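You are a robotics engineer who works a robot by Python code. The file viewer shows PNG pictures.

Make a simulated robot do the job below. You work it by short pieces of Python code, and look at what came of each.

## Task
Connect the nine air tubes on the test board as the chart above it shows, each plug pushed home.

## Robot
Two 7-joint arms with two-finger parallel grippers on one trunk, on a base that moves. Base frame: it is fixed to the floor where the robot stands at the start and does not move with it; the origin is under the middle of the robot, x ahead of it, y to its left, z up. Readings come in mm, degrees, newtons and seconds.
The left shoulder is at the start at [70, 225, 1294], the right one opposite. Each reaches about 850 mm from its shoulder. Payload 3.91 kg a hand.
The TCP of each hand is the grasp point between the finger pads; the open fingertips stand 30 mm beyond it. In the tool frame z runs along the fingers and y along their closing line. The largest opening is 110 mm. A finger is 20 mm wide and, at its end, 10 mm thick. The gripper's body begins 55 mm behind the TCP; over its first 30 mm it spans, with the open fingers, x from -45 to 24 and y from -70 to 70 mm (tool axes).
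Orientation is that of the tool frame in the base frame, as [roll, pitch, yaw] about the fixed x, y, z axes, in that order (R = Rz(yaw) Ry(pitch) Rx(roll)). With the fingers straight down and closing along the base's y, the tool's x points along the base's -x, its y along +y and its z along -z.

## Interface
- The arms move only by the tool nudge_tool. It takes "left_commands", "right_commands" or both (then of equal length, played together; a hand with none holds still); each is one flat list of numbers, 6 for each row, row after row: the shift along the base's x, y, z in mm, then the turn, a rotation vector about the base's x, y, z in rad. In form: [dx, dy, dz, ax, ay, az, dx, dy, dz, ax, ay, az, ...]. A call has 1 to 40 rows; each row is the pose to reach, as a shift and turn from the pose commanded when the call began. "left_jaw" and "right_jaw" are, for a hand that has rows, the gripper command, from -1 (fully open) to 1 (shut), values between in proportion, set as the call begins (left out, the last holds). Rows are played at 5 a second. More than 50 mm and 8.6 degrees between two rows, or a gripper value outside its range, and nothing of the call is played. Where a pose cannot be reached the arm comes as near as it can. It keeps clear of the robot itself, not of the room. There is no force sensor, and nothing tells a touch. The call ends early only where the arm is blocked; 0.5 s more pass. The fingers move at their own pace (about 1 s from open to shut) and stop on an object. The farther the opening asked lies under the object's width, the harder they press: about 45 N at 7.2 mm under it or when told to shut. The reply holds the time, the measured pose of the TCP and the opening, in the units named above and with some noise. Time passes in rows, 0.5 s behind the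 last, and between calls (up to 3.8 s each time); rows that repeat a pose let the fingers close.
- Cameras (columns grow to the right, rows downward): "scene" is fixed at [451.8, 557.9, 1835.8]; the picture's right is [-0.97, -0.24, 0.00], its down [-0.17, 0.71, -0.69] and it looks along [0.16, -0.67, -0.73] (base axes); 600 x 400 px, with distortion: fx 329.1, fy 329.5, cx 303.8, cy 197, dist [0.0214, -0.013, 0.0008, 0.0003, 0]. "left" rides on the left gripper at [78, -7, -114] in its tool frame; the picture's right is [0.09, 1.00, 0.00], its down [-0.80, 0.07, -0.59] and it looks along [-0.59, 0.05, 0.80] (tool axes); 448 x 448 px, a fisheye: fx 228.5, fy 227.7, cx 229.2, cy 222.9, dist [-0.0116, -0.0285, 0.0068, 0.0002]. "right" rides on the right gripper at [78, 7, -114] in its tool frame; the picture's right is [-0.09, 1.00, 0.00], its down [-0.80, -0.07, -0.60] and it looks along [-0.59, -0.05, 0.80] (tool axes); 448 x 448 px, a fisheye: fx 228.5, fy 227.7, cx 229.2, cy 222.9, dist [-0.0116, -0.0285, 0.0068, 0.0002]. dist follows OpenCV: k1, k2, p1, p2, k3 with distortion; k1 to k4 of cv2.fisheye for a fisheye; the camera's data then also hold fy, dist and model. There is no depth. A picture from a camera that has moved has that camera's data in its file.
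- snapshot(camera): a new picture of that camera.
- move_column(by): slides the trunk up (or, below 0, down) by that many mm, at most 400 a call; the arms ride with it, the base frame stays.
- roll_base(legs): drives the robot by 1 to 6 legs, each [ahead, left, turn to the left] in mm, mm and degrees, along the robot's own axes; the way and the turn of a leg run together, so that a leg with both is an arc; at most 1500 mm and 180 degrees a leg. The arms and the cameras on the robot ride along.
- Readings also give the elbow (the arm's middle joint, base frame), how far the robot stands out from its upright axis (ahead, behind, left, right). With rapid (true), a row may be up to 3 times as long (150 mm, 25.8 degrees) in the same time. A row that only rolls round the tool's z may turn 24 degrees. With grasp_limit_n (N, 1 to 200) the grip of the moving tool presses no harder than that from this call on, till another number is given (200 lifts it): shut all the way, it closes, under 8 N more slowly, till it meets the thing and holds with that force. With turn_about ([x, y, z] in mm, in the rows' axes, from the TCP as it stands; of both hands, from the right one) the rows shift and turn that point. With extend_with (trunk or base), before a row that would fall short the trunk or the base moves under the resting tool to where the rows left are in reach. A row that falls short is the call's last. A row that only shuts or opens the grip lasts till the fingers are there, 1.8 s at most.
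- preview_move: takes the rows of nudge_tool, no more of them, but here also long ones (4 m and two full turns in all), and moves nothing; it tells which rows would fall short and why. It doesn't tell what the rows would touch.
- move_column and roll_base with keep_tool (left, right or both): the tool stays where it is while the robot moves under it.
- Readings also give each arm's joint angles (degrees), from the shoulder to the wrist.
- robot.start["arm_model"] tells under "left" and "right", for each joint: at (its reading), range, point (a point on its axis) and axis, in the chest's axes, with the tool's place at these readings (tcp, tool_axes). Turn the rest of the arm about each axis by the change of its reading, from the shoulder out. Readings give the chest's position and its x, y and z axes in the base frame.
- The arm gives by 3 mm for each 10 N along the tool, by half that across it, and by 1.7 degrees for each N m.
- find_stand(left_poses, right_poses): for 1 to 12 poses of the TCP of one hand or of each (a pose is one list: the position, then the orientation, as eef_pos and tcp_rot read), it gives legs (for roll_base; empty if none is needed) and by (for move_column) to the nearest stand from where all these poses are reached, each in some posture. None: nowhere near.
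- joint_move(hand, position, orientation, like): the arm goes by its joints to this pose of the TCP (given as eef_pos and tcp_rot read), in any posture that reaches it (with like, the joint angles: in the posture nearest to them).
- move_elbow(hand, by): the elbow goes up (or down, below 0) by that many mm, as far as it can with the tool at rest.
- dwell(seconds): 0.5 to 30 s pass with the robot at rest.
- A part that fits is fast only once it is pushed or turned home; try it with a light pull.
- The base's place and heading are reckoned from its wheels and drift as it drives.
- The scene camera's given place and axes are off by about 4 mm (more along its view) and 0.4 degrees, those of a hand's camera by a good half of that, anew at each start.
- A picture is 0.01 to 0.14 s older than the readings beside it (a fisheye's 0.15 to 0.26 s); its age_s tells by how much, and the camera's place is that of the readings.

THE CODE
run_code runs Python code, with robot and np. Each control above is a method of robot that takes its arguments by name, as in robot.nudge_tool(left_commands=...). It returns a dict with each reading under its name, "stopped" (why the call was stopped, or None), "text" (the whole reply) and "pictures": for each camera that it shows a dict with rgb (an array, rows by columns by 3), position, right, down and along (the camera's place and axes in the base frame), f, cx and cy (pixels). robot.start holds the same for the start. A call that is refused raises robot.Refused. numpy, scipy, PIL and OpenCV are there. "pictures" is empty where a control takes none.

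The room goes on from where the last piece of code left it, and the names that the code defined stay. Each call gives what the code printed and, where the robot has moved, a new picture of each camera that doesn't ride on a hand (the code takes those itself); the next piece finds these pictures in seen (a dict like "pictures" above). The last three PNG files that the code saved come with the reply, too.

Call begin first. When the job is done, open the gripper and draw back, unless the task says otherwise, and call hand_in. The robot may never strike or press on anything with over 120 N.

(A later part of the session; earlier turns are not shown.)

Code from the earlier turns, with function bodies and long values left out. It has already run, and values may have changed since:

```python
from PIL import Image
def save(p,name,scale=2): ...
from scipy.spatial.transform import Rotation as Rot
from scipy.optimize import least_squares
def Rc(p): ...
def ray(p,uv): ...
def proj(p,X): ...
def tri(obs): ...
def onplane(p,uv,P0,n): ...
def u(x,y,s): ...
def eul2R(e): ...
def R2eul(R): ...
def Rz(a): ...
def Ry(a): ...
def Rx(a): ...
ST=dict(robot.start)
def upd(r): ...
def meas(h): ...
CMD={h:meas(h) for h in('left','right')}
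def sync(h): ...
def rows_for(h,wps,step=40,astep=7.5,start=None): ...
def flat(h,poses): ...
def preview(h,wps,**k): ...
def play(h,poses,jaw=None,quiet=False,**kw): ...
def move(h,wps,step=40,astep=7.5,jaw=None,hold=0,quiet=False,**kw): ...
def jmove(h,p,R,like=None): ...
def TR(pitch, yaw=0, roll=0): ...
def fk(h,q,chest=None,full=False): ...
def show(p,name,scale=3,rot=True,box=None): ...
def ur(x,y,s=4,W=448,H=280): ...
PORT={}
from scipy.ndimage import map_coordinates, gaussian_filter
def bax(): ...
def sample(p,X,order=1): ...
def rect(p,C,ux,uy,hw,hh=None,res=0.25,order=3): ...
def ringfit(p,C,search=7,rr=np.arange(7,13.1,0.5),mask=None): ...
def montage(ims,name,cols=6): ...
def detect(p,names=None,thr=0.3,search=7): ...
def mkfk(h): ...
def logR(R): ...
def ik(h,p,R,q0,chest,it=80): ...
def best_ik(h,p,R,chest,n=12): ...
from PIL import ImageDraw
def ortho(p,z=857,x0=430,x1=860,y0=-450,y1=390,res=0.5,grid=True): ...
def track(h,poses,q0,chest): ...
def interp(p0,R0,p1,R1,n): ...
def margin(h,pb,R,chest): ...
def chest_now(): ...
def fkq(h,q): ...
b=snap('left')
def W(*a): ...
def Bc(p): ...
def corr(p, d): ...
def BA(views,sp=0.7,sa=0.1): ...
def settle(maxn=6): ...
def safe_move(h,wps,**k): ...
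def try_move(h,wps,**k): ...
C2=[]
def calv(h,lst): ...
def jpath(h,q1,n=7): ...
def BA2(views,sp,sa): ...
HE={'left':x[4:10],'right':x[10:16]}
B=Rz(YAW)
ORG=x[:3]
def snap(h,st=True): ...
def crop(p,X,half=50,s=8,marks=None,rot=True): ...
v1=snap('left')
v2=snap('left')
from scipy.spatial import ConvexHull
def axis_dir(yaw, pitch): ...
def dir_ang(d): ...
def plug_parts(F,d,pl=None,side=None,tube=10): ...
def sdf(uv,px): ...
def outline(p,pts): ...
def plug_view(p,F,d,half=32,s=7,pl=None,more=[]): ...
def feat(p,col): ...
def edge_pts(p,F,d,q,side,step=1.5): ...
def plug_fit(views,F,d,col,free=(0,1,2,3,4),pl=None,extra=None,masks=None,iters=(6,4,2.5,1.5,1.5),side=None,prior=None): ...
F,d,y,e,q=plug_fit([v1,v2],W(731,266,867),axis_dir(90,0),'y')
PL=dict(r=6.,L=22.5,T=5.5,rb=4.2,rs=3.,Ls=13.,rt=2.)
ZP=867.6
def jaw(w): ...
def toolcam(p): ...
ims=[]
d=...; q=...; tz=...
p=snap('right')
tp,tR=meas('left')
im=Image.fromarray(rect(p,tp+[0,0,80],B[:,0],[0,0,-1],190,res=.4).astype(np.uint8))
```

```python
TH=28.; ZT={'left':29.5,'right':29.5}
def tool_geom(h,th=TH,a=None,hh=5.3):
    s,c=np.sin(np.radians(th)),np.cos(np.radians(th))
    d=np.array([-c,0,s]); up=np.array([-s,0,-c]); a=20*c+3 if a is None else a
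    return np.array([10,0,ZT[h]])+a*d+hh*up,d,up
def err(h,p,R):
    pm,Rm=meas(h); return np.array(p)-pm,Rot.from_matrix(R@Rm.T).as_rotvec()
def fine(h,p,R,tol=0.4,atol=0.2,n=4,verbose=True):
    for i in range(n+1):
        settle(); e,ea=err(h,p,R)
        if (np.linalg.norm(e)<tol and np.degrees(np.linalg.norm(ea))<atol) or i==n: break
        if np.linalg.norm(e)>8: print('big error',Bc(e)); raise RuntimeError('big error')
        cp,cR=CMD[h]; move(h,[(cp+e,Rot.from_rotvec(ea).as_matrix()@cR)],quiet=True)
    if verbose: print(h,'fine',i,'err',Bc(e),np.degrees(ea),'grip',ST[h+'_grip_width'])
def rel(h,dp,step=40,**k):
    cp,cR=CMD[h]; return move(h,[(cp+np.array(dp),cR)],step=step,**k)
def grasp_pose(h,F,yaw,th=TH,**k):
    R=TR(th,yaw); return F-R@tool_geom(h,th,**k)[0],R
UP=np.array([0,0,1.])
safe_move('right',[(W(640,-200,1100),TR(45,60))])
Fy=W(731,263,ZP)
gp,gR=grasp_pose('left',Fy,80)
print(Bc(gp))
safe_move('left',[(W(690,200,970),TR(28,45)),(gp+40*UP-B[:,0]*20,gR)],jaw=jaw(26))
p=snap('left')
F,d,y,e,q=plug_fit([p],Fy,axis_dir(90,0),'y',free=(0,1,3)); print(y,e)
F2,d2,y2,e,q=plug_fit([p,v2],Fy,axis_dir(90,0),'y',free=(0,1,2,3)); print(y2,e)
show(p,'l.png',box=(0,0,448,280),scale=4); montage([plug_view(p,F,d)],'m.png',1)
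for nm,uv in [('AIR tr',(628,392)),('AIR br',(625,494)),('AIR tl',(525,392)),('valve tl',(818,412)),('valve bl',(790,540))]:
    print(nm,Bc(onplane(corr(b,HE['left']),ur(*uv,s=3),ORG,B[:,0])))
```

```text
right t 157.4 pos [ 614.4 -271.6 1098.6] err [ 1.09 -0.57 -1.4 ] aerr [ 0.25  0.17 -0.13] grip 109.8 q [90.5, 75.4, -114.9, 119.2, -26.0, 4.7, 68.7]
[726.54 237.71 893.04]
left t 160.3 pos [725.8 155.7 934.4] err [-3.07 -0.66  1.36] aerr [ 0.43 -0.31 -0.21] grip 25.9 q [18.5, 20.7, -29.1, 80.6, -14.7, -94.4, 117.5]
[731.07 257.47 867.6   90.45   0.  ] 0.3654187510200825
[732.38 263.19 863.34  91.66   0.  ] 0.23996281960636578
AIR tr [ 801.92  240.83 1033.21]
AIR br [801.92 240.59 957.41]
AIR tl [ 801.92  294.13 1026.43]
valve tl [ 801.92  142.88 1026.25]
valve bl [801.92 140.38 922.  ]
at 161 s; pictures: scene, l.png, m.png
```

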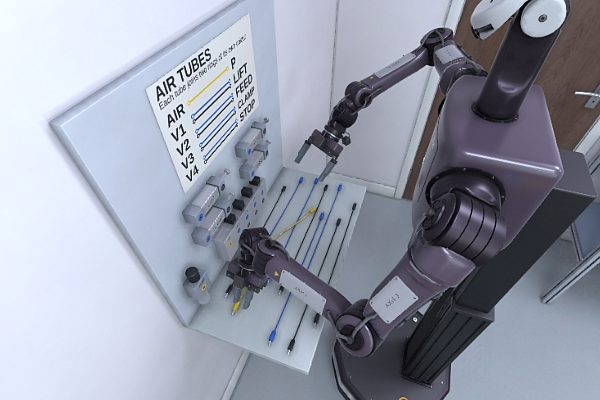

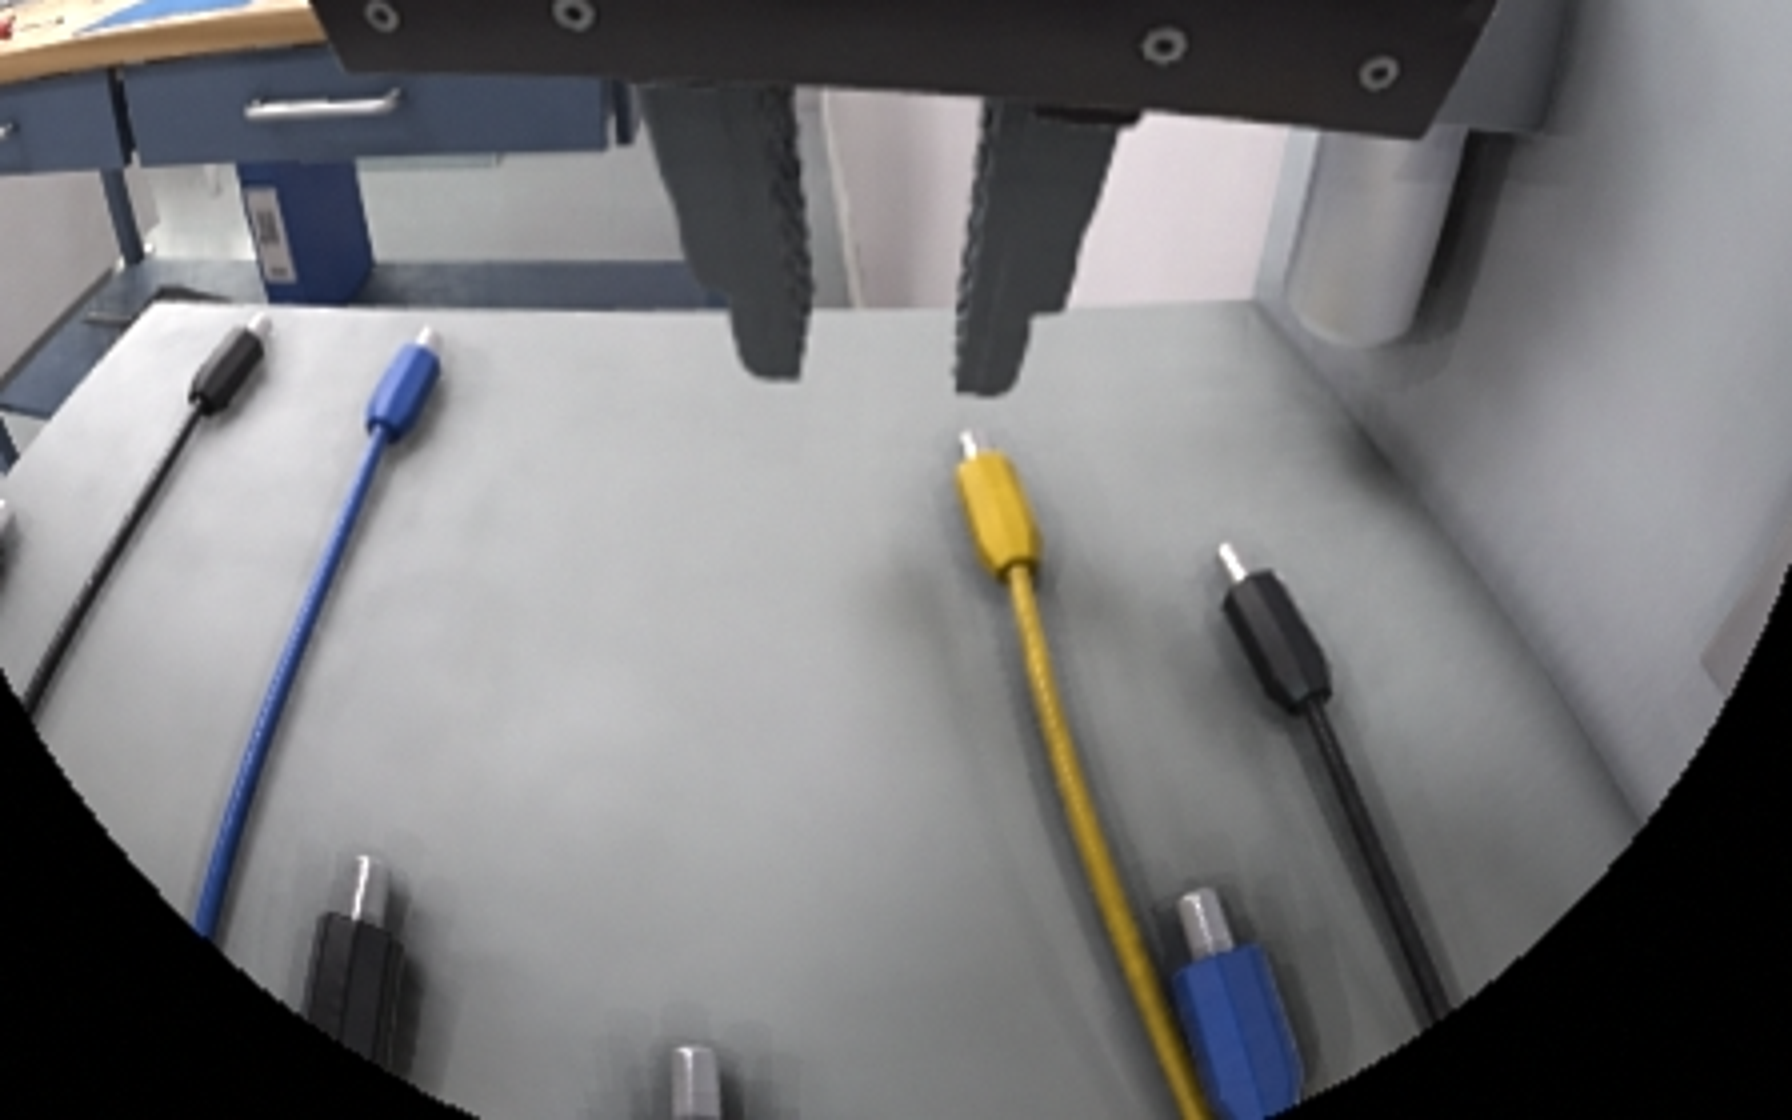

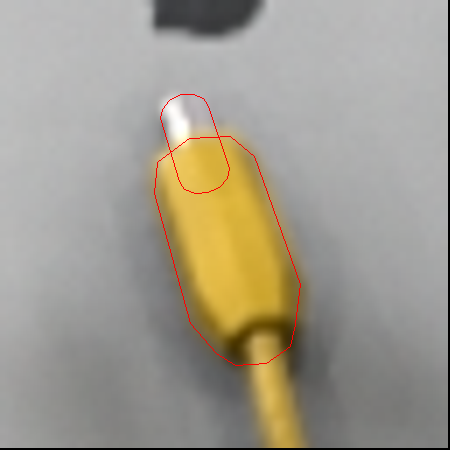

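```python
Fy=W(731.2,259,ZP)
gp,gR=grasp_pose('left',Fy,87)
safe_move('left',[(gp+25*UP,gR)]); fine('left',gp+25*UP,gR,n=1)
rel('left',-20*UP,step=10); fine('left',gp+5*UP,gR)
for i in range(9):
    rel('left',-1*UP,quiet=True); upd(robot.dwell(seconds=0.5))
    dz=meas('left')[0][2]-gp[2]; print(4-i,Bc(meas('left')[0]-gp))
    if dz-(4-i)>1.2: break
p=snap('left'); Image.fromarray(crop(p,Fy,60,7)).save('l.png')
```

```text
left t 162.0 pos [747.7 149.  916.7] err [-3.85 -0.4  -1.34] aerr [ 0.44  0.19 -0.17] grip 25.9 q [24.6, 16.7, -31.1, 69.0, -11.1, -93.2, 120.2]
left fine 1 err [-1.37  0.95  2.04] [ 0.1  -0.02  0.11] grip 25.9
left t 166.3 pos [752.5 149.3 897.6] err [-2.8   0.49 -1.18] aerr [ 0.17 -0.21  0.08] grip 25.9 q [25.7, 15.9, -32.4, 64.4, -9.9, -89.5, 120.5]
left fine 4 err [-0.45 -0.05 -0.36] [0.03 0.17 0.41] grip 25.9
4 [-0.4  -0.45  3.26]
3 [-0.41 -0.35  3.26]
2 [-1.45 -0.07  2.46]
1 [-1.62 -1.19  0.96]
0 [-1.42 -1.17 -0.24]
-1 [-2.19 -0.65 -2.44]
-2 [-2.19 -0.65 -2.44]
-3 [-1.59 -0.59 -2.44]
-4 [ 0.29 -1.18 -1.94]
at 183 s; pictures: scene, l.png
```

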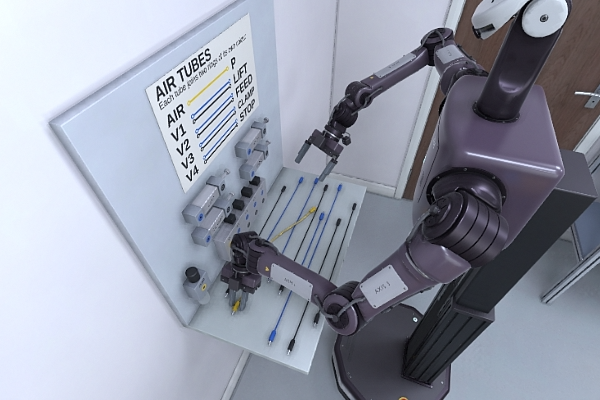

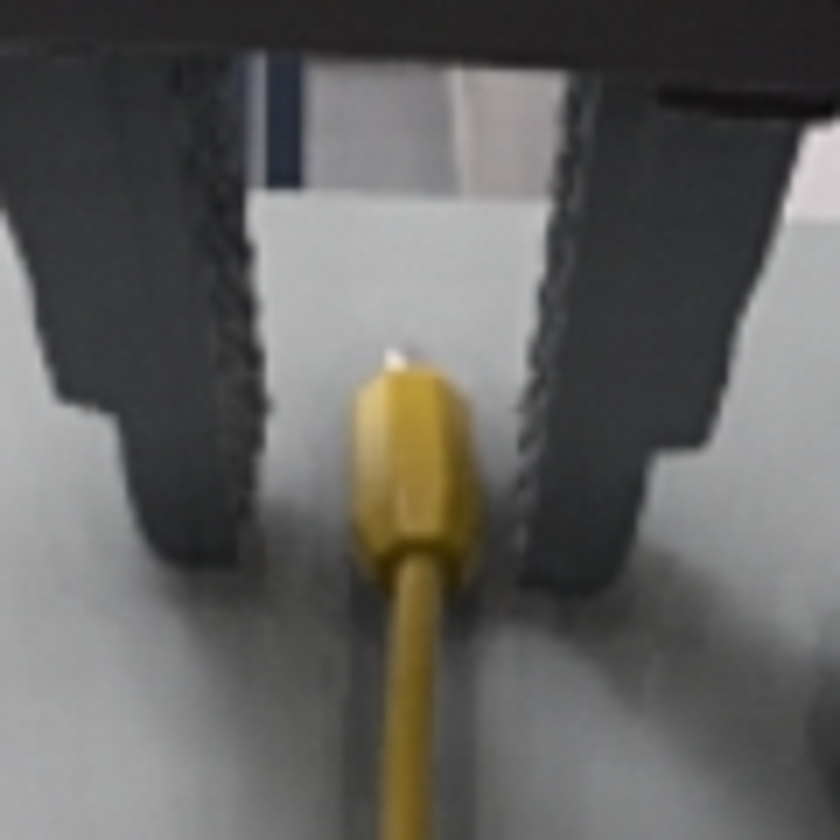

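```python
rel('left',2.5*UP+B[:,0]*0.5,quiet=True); settle(); print(Bc(meas('left')[0]-gp))
pg0=snap('left')
move('left',[CMD['left']],jaw=1,hold=5); settle()
pg1=snap('left'); GRASP=meas('left'); print(Bc(GRASP[0]-gp),ST['left_grip_width'])
rel('left',30*UP-15*B[:,0],step=10)
pg2=snap('left')
def hand_crop(p,h,half=45,s=7,marks=None):
    tp,tR=p['tcp']; return crop(p,tp+tR@[0,0,25],half,s,marks)
montage([hand_crop(x,'left') for x in (pg0,pg1,pg2)],'m.png',3)
```

```text
[ 1.2  -0.37 -1.04]
left t 187.2 pos [752.6 148.4 891.9] err [-0.68  0.64  0.05] aerr [ 0.43  0.1  -0.18] grip 11.3 q [26.3, 15.5, -33.5, 62.8, -9.4, -88.6, 120.2]
[ 1.06 -0.89 -1.14] 11.3
left t 190.3 pos [736.6 150.3 922.9] err [-1.78  0.84  1.05] aerr [ 0.41  0.02 -0.23] grip 11.3 q [22.1, 17.6, -30.4, 73.4, -9.9, -94.8, 119.0]
at 191 s; pictures: scene, m.png
```

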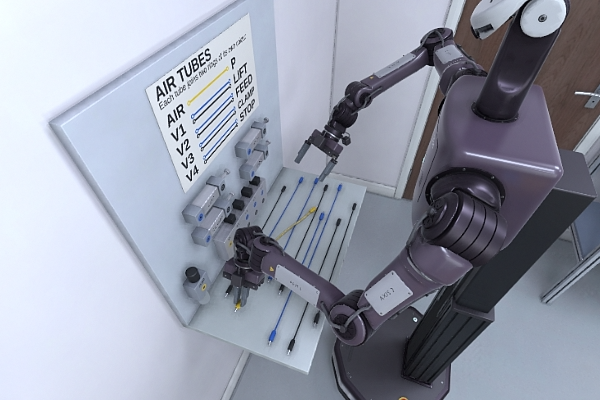

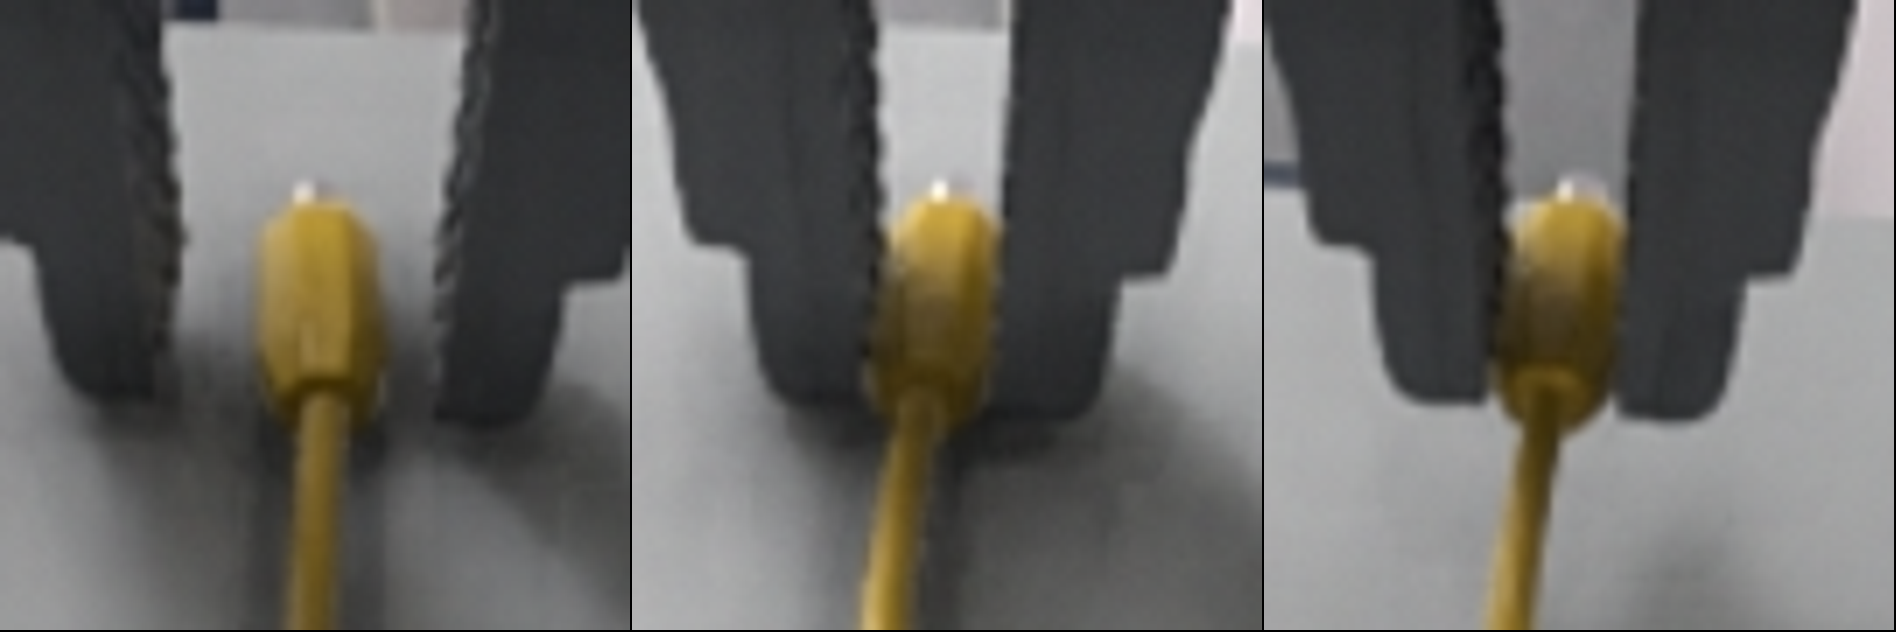

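```python
HELD={}
def set_held(h,F,d,pose):
    tp,tR=pose; HELD[h]=(tR.T@(F-tp),tR.T@d)
def held(h,pose=None):
    tp,tR=pose or meas(h); return tp+tR@HELD[h][0],tR@HELD[h][1]
def pose_for(h,F,yaw=0,pitch=0,roll=0):
    Ft,dt=HELD[h]; yt=np.array([0,1.,0]); yt=yt-dt*(yt@dt); yt/=np.linalg.norm(yt)
    A=np.stack([dt,yt,np.cross(dt,yt)],1)
    R=B@Rz(yaw)@Ry(-pitch)@Rx(roll)@A.T
    return np.array(F)-R@Ft,R
set_held('left',Fy,axis_dir(87,0),GRASP); HELD['left'][0][1]=0; HELD['left'][1][1]=0; print(HELD)
N=B[:,0]; LY=B[:,1]
wps=[pose_for('left',W(700,262,960),80),pose_for('left',W(720,268,985),40),pose_for('left',PORT['AIR']-50*N)]
safe_move('left',wps,step=25,astep=6)
safe_move('right',[(W(640,-50,1050),TR(50,70)),(W(700,120,1015),TR(55,75))])
pr=snap('right'); pl=snap('left',False)
F,d=held('left')
show(pr,'r.png',box=(0,0,448,280),scale=4); show(pl,'l.png',box=(0,0,448,280),scale=4)
montage([plug_view(pr,F,d,40),plug_view(pl,F,d,40)],'m.png',2)
```

```text
{'left': (array([-11.93,   0.  ,  33.92]), array([-0.88,  0.  ,  0.47]))}
left t 195.8 pos [ 750.   187.6 1009.2] err [-1.33  0.86 -0.3 ] aerr [0.01 0.1  0.29] grip 11.3 q [8.3, 27.2, 0.1, 97.1, -61.4, -60.9, 68.3]
right t 198.7 pos [ 710.9   44.2 1014.7] err [ 1.82  4.05 -0.3 ] aerr [ 0.09 -0.04 -0.01] grip 109.8 q [72.4, 15.3, -111.1, 78.0, -7.8, 3.4, 73.3]
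at 200 s; pictures: scene, r.png, l.png, m.png
```

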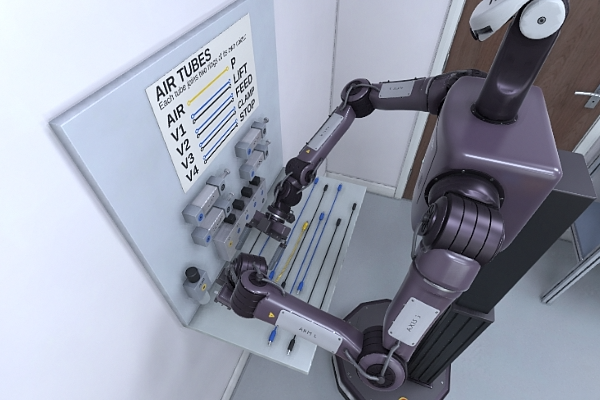

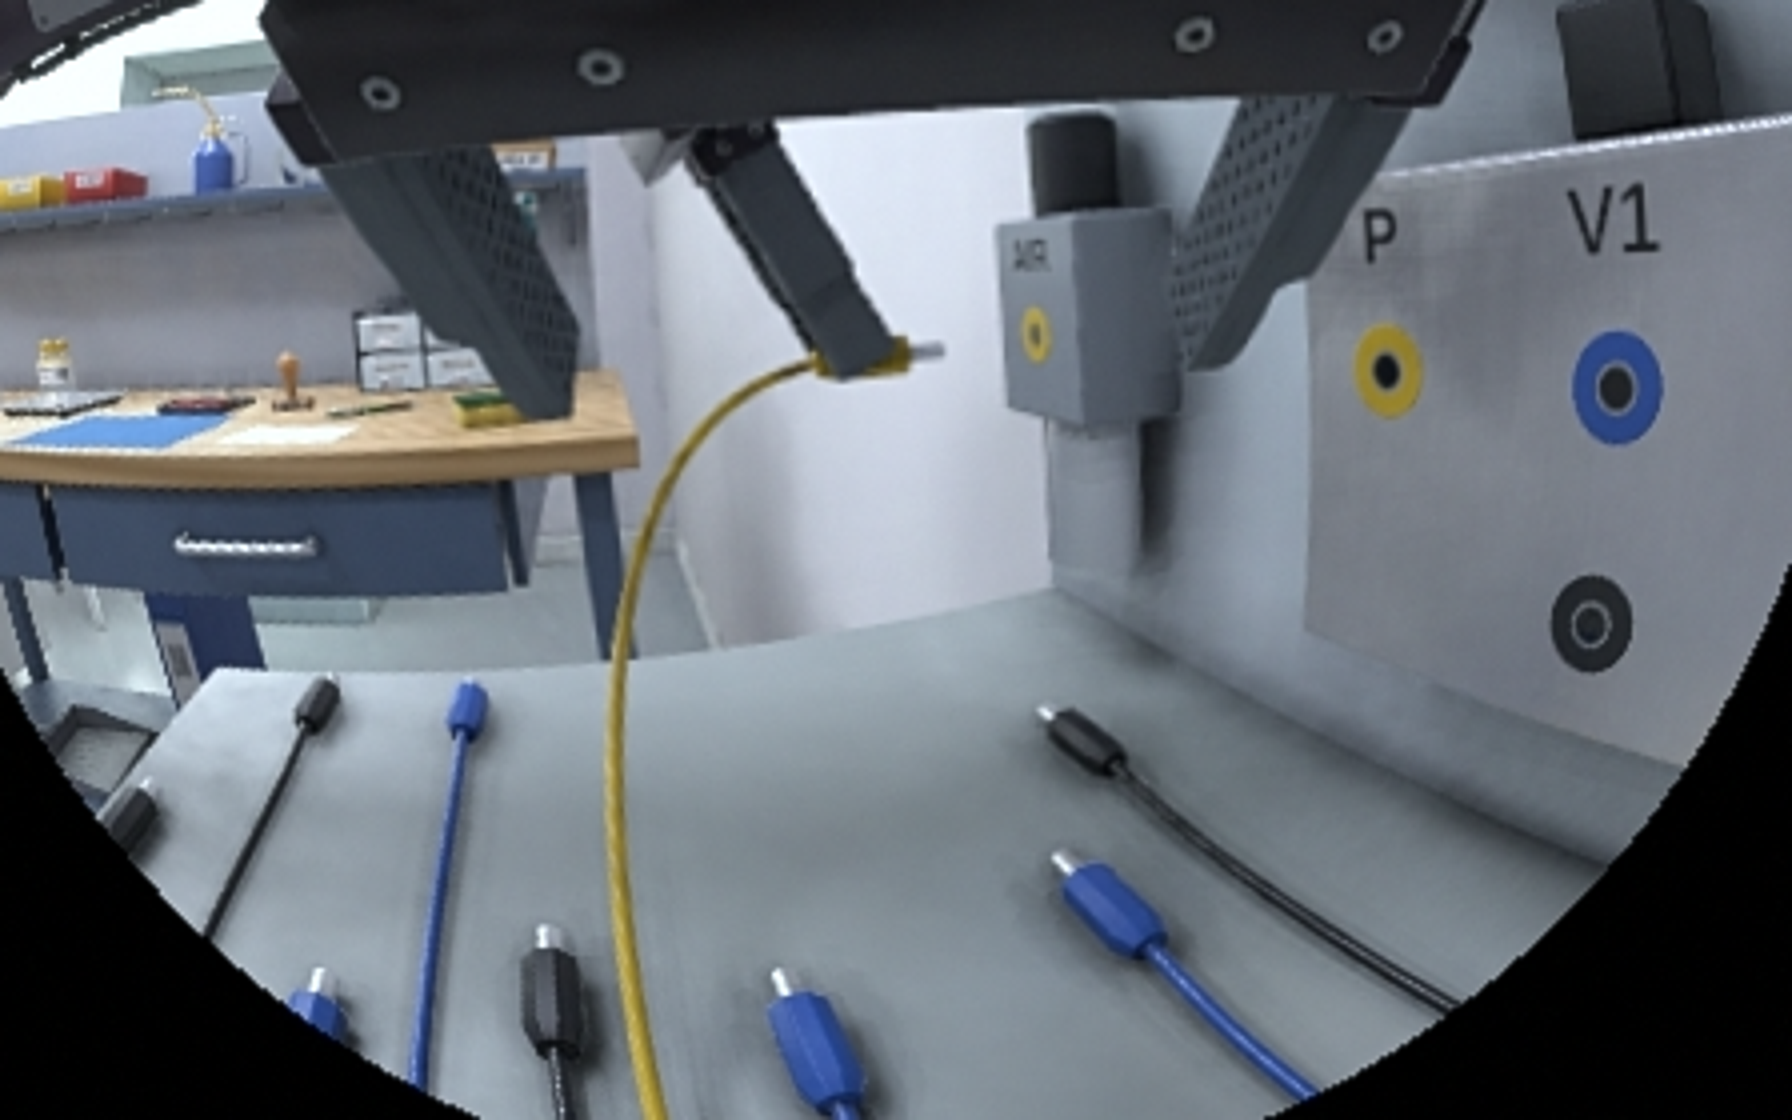

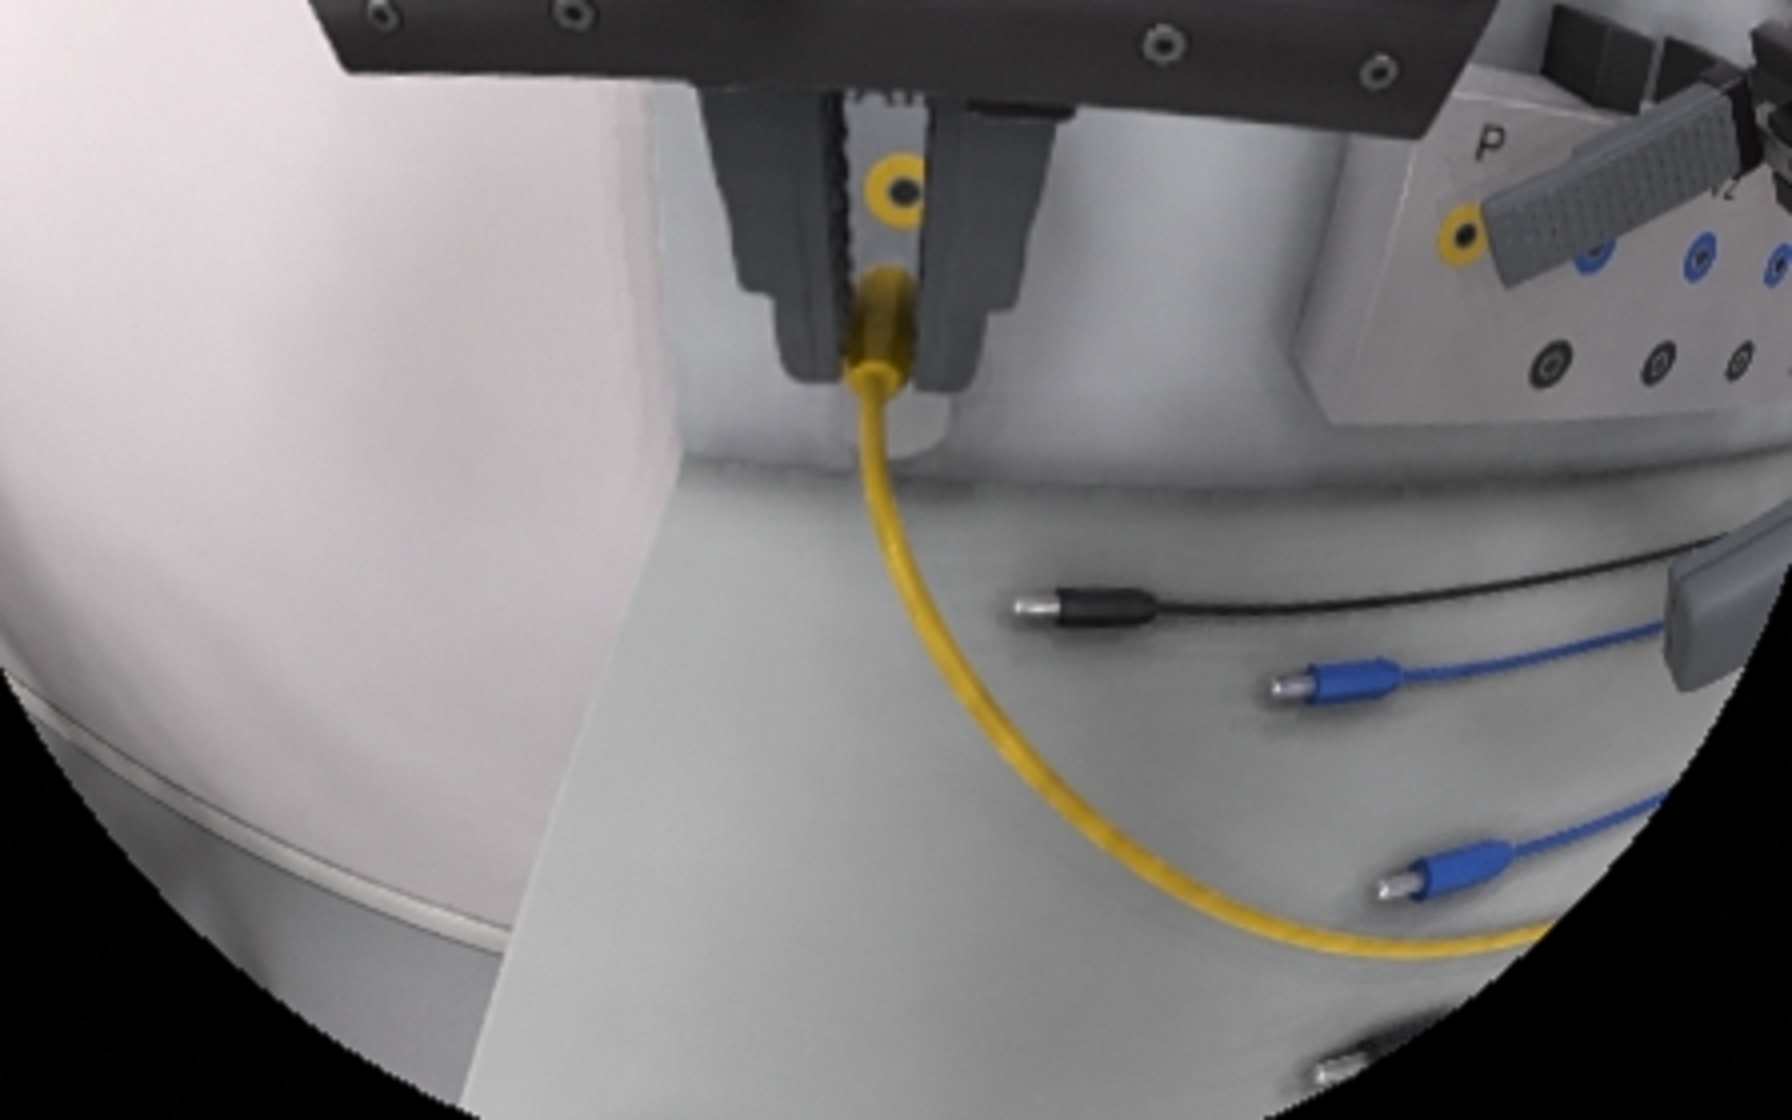

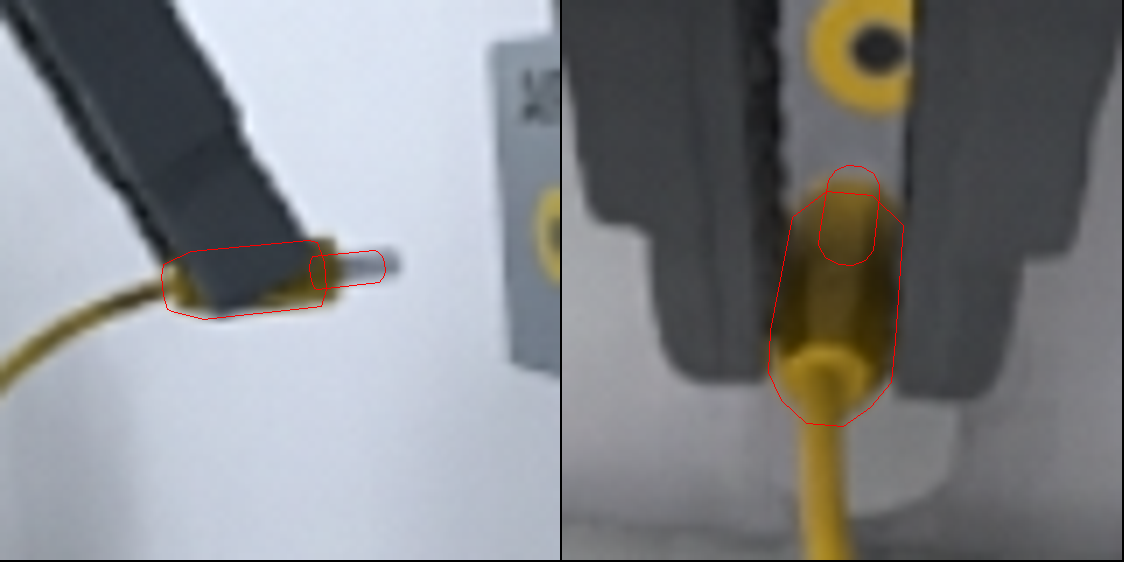

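```python
HELD['left']=(HELD['left'][0]+2*HELD['left'][1],HELD['left'][1])
def holefit(p,C,search=3):
    return ringfit(p,C,search,rr=np.arange(2,6.1,0.5))
def localize(p,keys=None,search=3,thr=0.3,hole=None,verbose=True):
    det=detect(p,keys,thr,search)
    if hole is not None and hole not in det:
        q,f,X=holefit(p,PORT[hole],search)
        if f<0.4: det[hole]=(q,f,X)
    ks=list(det)
    if not ks: print('no rings'); return p
    uv=np.array([det[k][0] for k in ks]); X=np.array([PORT[k] for k in ks])
    def res(v): return np.r_[((proj(corr(p,v),X)-uv)/0.1).ravel(),v[:3]/1.5,v[3:]/0.08]
    o=least_squares(res,np.zeros(6),loss='soft_l1',f_scale=1.5); q=corr(p,o.x); q['det']=det
    q['shift']=q['position']-p['position']; q['dR']=Rc(q)@Rc(p).T
    if verbose: print('loc',p['h'],ks,'shift',Bc(q['shift']),o.x[3:],'res',np.abs(o.fun[:-6]).max()*.1)
    return q
def side_view(p,C,hw=32,hh=16,res=0.08,lines=()):
    im=Image.fromarray(rect(p,C-(hw-12)*N,N,-UP,hw,hh,res).astype(np.uint8)); d=ImageDraw.Draw(im)
    tz=lambda x,z:((x+2*hw-12)/res,(hh-z)/res)
    for x in range(-2*hw+12,12,1):
        d.line([tz(x,hh),tz(x,hh-(1.5 if x%5==0 else .6))],fill=(255,0,0))
        if x%5==0: d.text(tz(x,hh-1.5),str(x),fill=(255,0,0))
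    for z in(-6,-3,0,3,6):
        for x in range(-2*hw+12,12,4): d.line([tz(x,z),tz(x+1,z)],fill=(255,0,0) if z else (0,255,0))
    d.line([tz(0,-10),tz(0,10)],fill=(0,255,0))
    return np.array(im)
p_,R_=pose_for('left',PORT['AIR']-20*N)
move('left',[(p_,R_)],step=10); fine('left',p_,R_,tol=.6,atol=.5,n=2)
pr=snap('right'); pl=snap('left',False)
qr=localize(pr,['AIR','P','V1b','V1k']); ql=localize(pl,['P','V1k','V2k','V3k','V2b'],hole='AIR')
F,d=held('left'); print('dead reckoning',Bc(F-PORT['AIR']),dir_ang(d))
Image.fromarray(side_view(qr,PORT['AIR'])).save('r.png')
montage([plug_view(pl,F,d,36,10,more=[[PORT['AIR']]])],'m.png',1)
```

```text
left t 201.5 pos [ 777.8  183.1 1010.6] err [-1.35 -0.47  1.1 ] aerr [-0.15  0.22 -0.31] grip 11.3 q [14.1, 27.1, -2.6, 91.5, -60.5, -60.5, 67.0]
left fine 2 err [1.62 1.26 0.9 ] [ 0.05 -0.31 -0.24] grip 11.3
loc right ['P', 'V1b', 'V1k'] shift [ 0.79  0.04 -0.72] [-0.02  0.01 -0.01] res 0.08268724928359461
loc left ['V1k', 'AIR'] shift [-0.15 -0.85  0.14] [ 0.   -0.01  0.07] res 0.031297746518504255
dead reckoning [-21.74  -1.18  -1.05] (np.float64(0.24001815691620326), np.float64(-0.2999636401007425))
at 207 s; pictures: scene, r.png, m.png
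```

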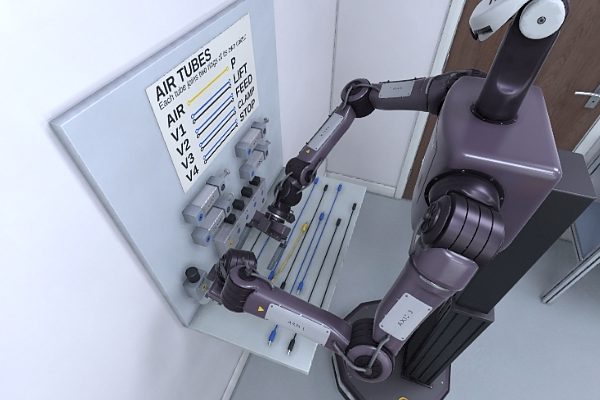

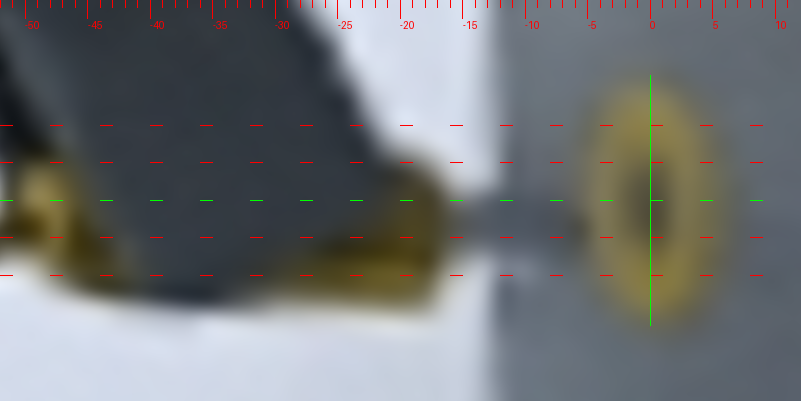

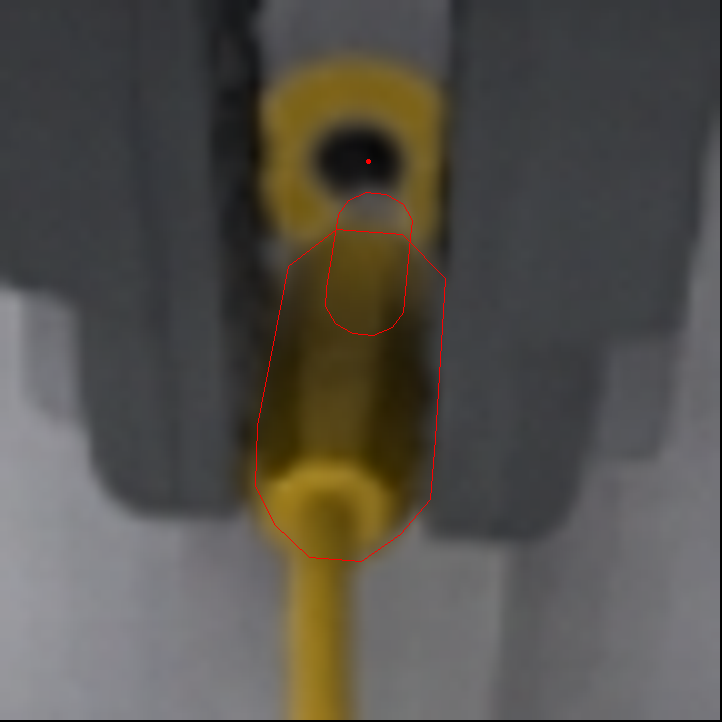

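```python
rel('left',-15*N,step=10,quiet=True); settle()
p0=meas('left')[0]; c0=CMD['left'][0].copy()
def rep(tag): print(tag,'cmd',Bc(CMD['left'][0]-c0),'meas',Bc(meas('left')[0]-p0),ST['left_joint angles'],ST['chest position'])
for i in range(4): rel('left',[0,0,0],quiet=True); rep('zero')
for i in range(5): rel('left',.5*UP,quiet=True); upd(robot.dwell(seconds=0.5)); rep('z')
for i in range(5): rel('left',-.5*UP,quiet=True); upd(robot.dwell(seconds=0.5)); rep('z')
for i in range(5): rel('left',.5*LY,quiet=True); upd(robot.dwell(seconds=0.5)); rep('y')
for i in range(6): rel('left',2*N,quiet=True); upd(robot.dwell(seconds=0.5)); rep('x')
```

```text
zero cmd [0. 0. 0.] meas [0. 0. 0.] [10.9, 27.1, -1.5, 94.9, -61.2, -61.0, 68.6] [183.3, -42.2, 1403.1]
zero cmd [0. 0. 0.] meas [-0.1  -0.01  0.  ] [10.9, 27.1, -1.5, 94.9, -61.2, -61.0, 68.6] [183.3, -42.2, 1403.1]
zero cmd [0. 0. 0.] meas [0. 0. 0.] [10.9, 27.1, -1.5, 94.9, -61.2, -61.0, 68.6] [183.3, -42.2, 1403.1]
zero cmd [0. 0. 0.] meas [0. 0. 0.] [10.9, 27.1, -1.5, 94.9, -61.2, -61.0, 68.6] [183.3, -42.2, 1403.1]
z cmd [0.  0.  0.5] meas [-0.62  0.13  1.3 ] [10.8, 27.1, -1.3, 95.1, -61.5, -61.1, 68.7] [183.4, -42.2, 1403.1]
z cmd [0. 0. 1.] meas [-1.05  1.29  2.9 ] [11.0, 27.1, -1.1, 95.0, -61.8, -61.1, 68.8] [183.3, -42.2, 1403.1]
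z cmd [0.  0.  1.5] meas [-1.15  1.28  2.8 ] [11.0, 27.1, -1.1, 95.0, -61.8, -61.1, 68.8] [183.3, -42.2, 1403.1]
z cmd [0. 0. 2.] meas [0.76 0.39 1.2 ] [11.1, 27.0, -1.3, 94.9, -61.6, -61.1, 68.7] [183.3, -42.2, 1403.1]
z cmd [0.  0.  2.5] meas [0.31 0.84 2.1 ] [11.1, 26.9, -1.2, 95.0, -61.8, -61.3, 68.9] [183.4, -42.2, 1403.1]
z cmd [0. 0. 2.] meas [0.64 1.48 2.  ] [11.1, 27.0, -1.2, 94.9, -61.8, -61.2, 68.8] [183.3, -42.2, 1403.1]
z cmd [0.  0.  1.5] meas [-0.14  0.39  1.2 ] [11.1, 27.0, -1.2, 94.9, -61.8, -61.2, 68.8] [183.3, -42.2, 1403.1]
z cmd [0. 0. 1.] meas [ 1.32  1.66 -0.8 ] [11.0, 27.1, -1.4, 94.9, -61.3, -61.1, 68.6] [183.3, -42.2, 1403.1]
z cmd [0.  0.  0.5] meas [1.07 0.32 0.5 ] [10.9, 27.0, -1.5, 95.0, -61.2, -61.1, 68.6] [183.3, -42.2, 1403.1]
z cmd [0. 0. 0.] meas [1.07 0.32 0.5 ] [10.9, 27.0, -1.5, 95.0, -61.2, -61.1, 68.6] [183.3, -42.2, 1403.1]
y cmd [-0.   0.5  0. ] meas [ 0.02  0.71 -0.3 ] [10.9, 27.1, -1.5, 94.9, -61.1, -61.0, 68.5] [183.3, -42.2, 1403.1]
y cmd [-0.  1.  0.] meas [-0.97  0.59  0.8 ] [10.9, 27.1, -1.3, 95.0, -61.5, -61.1, 68.7] [183.4, -42.2, 1403.1]
y cmd [-0.   1.5  0. ] meas [-0.64  1.24  0.6 ] [10.9, 27.1, -1.3, 94.9, -61.4, -61.0, 68.6] [183.3, -42.2, 1403.1]
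y cmd [-0.  2.  0.] meas [-0.58  3.36  2.4 ] [11.0, 27.2, -1.1, 94.8, -61.6, -61.0, 68.6] [183.3, -42.2, 1403.1]
y cmd [-0.   2.5  0. ] meas [-1.02  2.8  -0.5 ] [10.8, 27.3, -1.2, 94.8, -61.2, -60.8, 68.4] [183.4, -42.2, 1403.1]
x cmd [2.  2.5 0. ] meas [2.02 3.45 0.  ] [11.3, 27.2, -1.3, 94.3, -61.3, -60.8, 68.3] [183.3, -42.2, 1403.1]
x cmd [4.  2.5 0. ] meas [5.47 3.24 0.  ] [11.6, 27.2, -1.5, 94.0, -61.0, -60.8, 68.1] [183.3, -42.2, 1403.1]
x cmd [6.  2.5 0. ] meas [ 6.42  3.75 -0.4 ] [12.0, 27.2, -1.8, 93.4, -60.6, -60.6, 67.7] [183.4, -42.2, 1403.1]
x cmd [8.  2.5 0. ] meas [7.71 3.9  0.1 ] [12.3, 27.2, -2.0, 93.0, -60.4, -60.6, 67.5] [183.4, -42.2, 1403.1]
x cmd [10.   2.5  0. ] meas [11.29  1.59  0.  ] [12.9, 27.0, -2.2, 92.5, -60.2, -60.7, 67.3] [183.4, -42.2, 1403.1]
x cmd [12.   2.5  0. ] meas [12.24  3.   -0.4 ] [13.1, 27.0, -2.4, 92.1, -60.0, -60.6, 67.1] [183.4, -42.2, 1403.1]
at 230 s; pictures: scene
```

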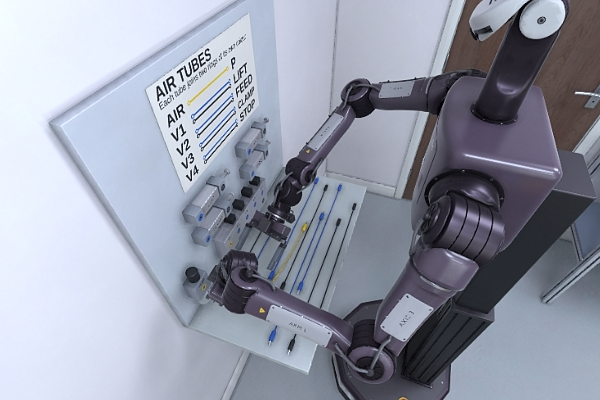

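```python
rel('left',-20*N,step=10,quiet=True)
pr=snap('right'); pl=snap('left',False)
qr=localize(pr,['AIR','P','V1b','V1k']); ql=localize(pl,['P','V1k','V2k','V3k','V2b'],hole='AIR')
F,d=held('left'); F=F+ql['shift']+0.65*LY; print(Bc(F-PORT['AIR']),dir_ang(d))
def plug_side(p,F,d,res=0.07):
    up=UP-d*(UP@d); up/=np.linalg.norm(up); hw,hh=30,14
    im=Image.fromarray(rect(p,F-10*d,d,-up,hw,hh,res).astype(np.uint8)); dr=ImageDraw.Draw(im)
    tz=lambda x,z:((x+10+hw)/res,(hh-z)/res)
    for x in range(-40,20,1):
        dr.line([tz(x,hh),tz(x,hh-(1.5 if x%5==0 else .6))],fill=(255,0,0))
        if x%5==0: dr.text(tz(x,hh-1.5),str(x),fill=(255,0,0))
    for z in range(-12,13): dr.line([tz(20,z),tz(20-(1.5 if z%5==0 else .6),z)],fill=(255,0,0))
    pts=[(-28,4.2),(-22.5,6),(0,6),(0,3),(13,3),(13,-3),(0,-3),(0,-6),(-22.5,-6),(-28,-4.2),(-28,4.2)]
    dr.line([tz(*q) for q in pts],fill=(255,0,0)); dr.line([tz(0,3),tz(0,-3)],fill=(255,0,0))
    return np.array(im)
montage([plug_side(qr,F,d)],'r.png',1)
```

```text
loc right ['P', 'V1b', 'V1k'] shift [ 0.45  1.18 -1.46] [ 0.01  0.   -0.01] res 0.07021617079729481
loc left ['V1k', 'V2k', 'V2b'] shift [ 0.2  -0.15  0.36] [-0.01 -0.    0.01] res 0.027639812604462577
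[-44.31   1.64  -0.94] (np.float64(0.29291717147075086), np.float64(-0.19985469567670142))
at 233 s; pictures: scene, r.png
```

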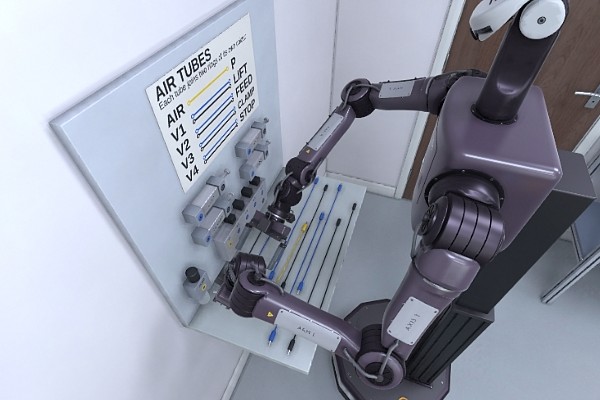

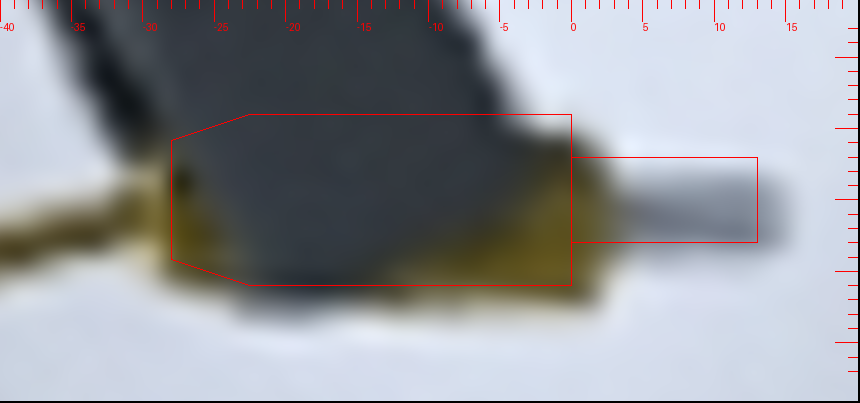

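```python
Ft,dt=HELD['left']; upt=tool_geom('left')[2]
HELD['left']=(Ft+1.5*dt-1.0*upt+np.array([0,0.65,0]),dt)
OFF={'left':W(0,-0.7,0.25),'right':np.zeros(3)}
def tip(h,port,pose=None):
    F,d=held(h,pose); return Bc(F+OFF[h]+13*d-PORT[port])
def tipcmd(h,port): return tip(h,port,CMD[h])
def go_tip(h,port,tb,bias,step=10,dw=0.5,**k):
    cp,cR=CMD[h]; dp=W(np.array(tb,float)-bias-tipcmd(h,port))
    move(h,[(cp+dp,cR)],step=step,quiet=True,**k)
    if dw: upd(robot.dwell(seconds=dw))
    return tip(h,port)
bias=tip('left','AIR')-tipcmd('left','AIR'); bs=[]
for x in (-10,-8,-6,-4):
    t=go_tip('left','AIR',(x,0,0),bias); bs.append(t-tipcmd('left','AIR')); bias=np.mean(bs,0); print(x,t,bs[-1])
pr=snap('right'); pl=snap('left',False); qr=localize(pr,['AIR','P','V1b','V1k'])
Image.fromarray(side_view(qr,PORT['AIR'])).save('r0.png')
for x in (-1,2,5):
    t=go_tip('left','AIR',(x,0,0),bias); print(x,t)
    if x-t[0]>3: break
pr=snap('right'); pl2=snap('left',False); qr=localize(pr,['AIR','P','V1b','V1k'])
Image.fromarray(side_view(qr,PORT['AIR'])).save('r.png')
montage([hand_crop(pl,'left'),hand_crop(pl2,'left')],'m.png',2)
```

```text
-10 [-9.52  0.5  -0.4 ] [-0.89  1.25 -0.6 ]
-8 [-9.61 -0.41 -0.6 ] [-2.51  0.83 -1.2 ]
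-6 [-5.86  0.21 -0.1 ] [-1.56  1.25 -1.  ]
-4 [-5.72 -0.17 -0.8 ] [-3.37  0.94 -1.74]
loc right ['P', 'V1b', 'V1k'] shift [ 0.37  1.19 -1.46] [-0.02 -0.   -0.01] res 0.08034605404094464
-1 [-0.88 -0.23  1.1 ]
2 [ 2.99 -0.41 -0.15]
5 [ 4.1   0.1  -0.02]
loc right ['V1b', 'V1k'] shift [ 0.72  1.36 -1.48] [ 0.01  0.01 -0.  ] res 0.017980531918794895
at 242 s; pictures: scene, r0.png, r.png, m.png
```

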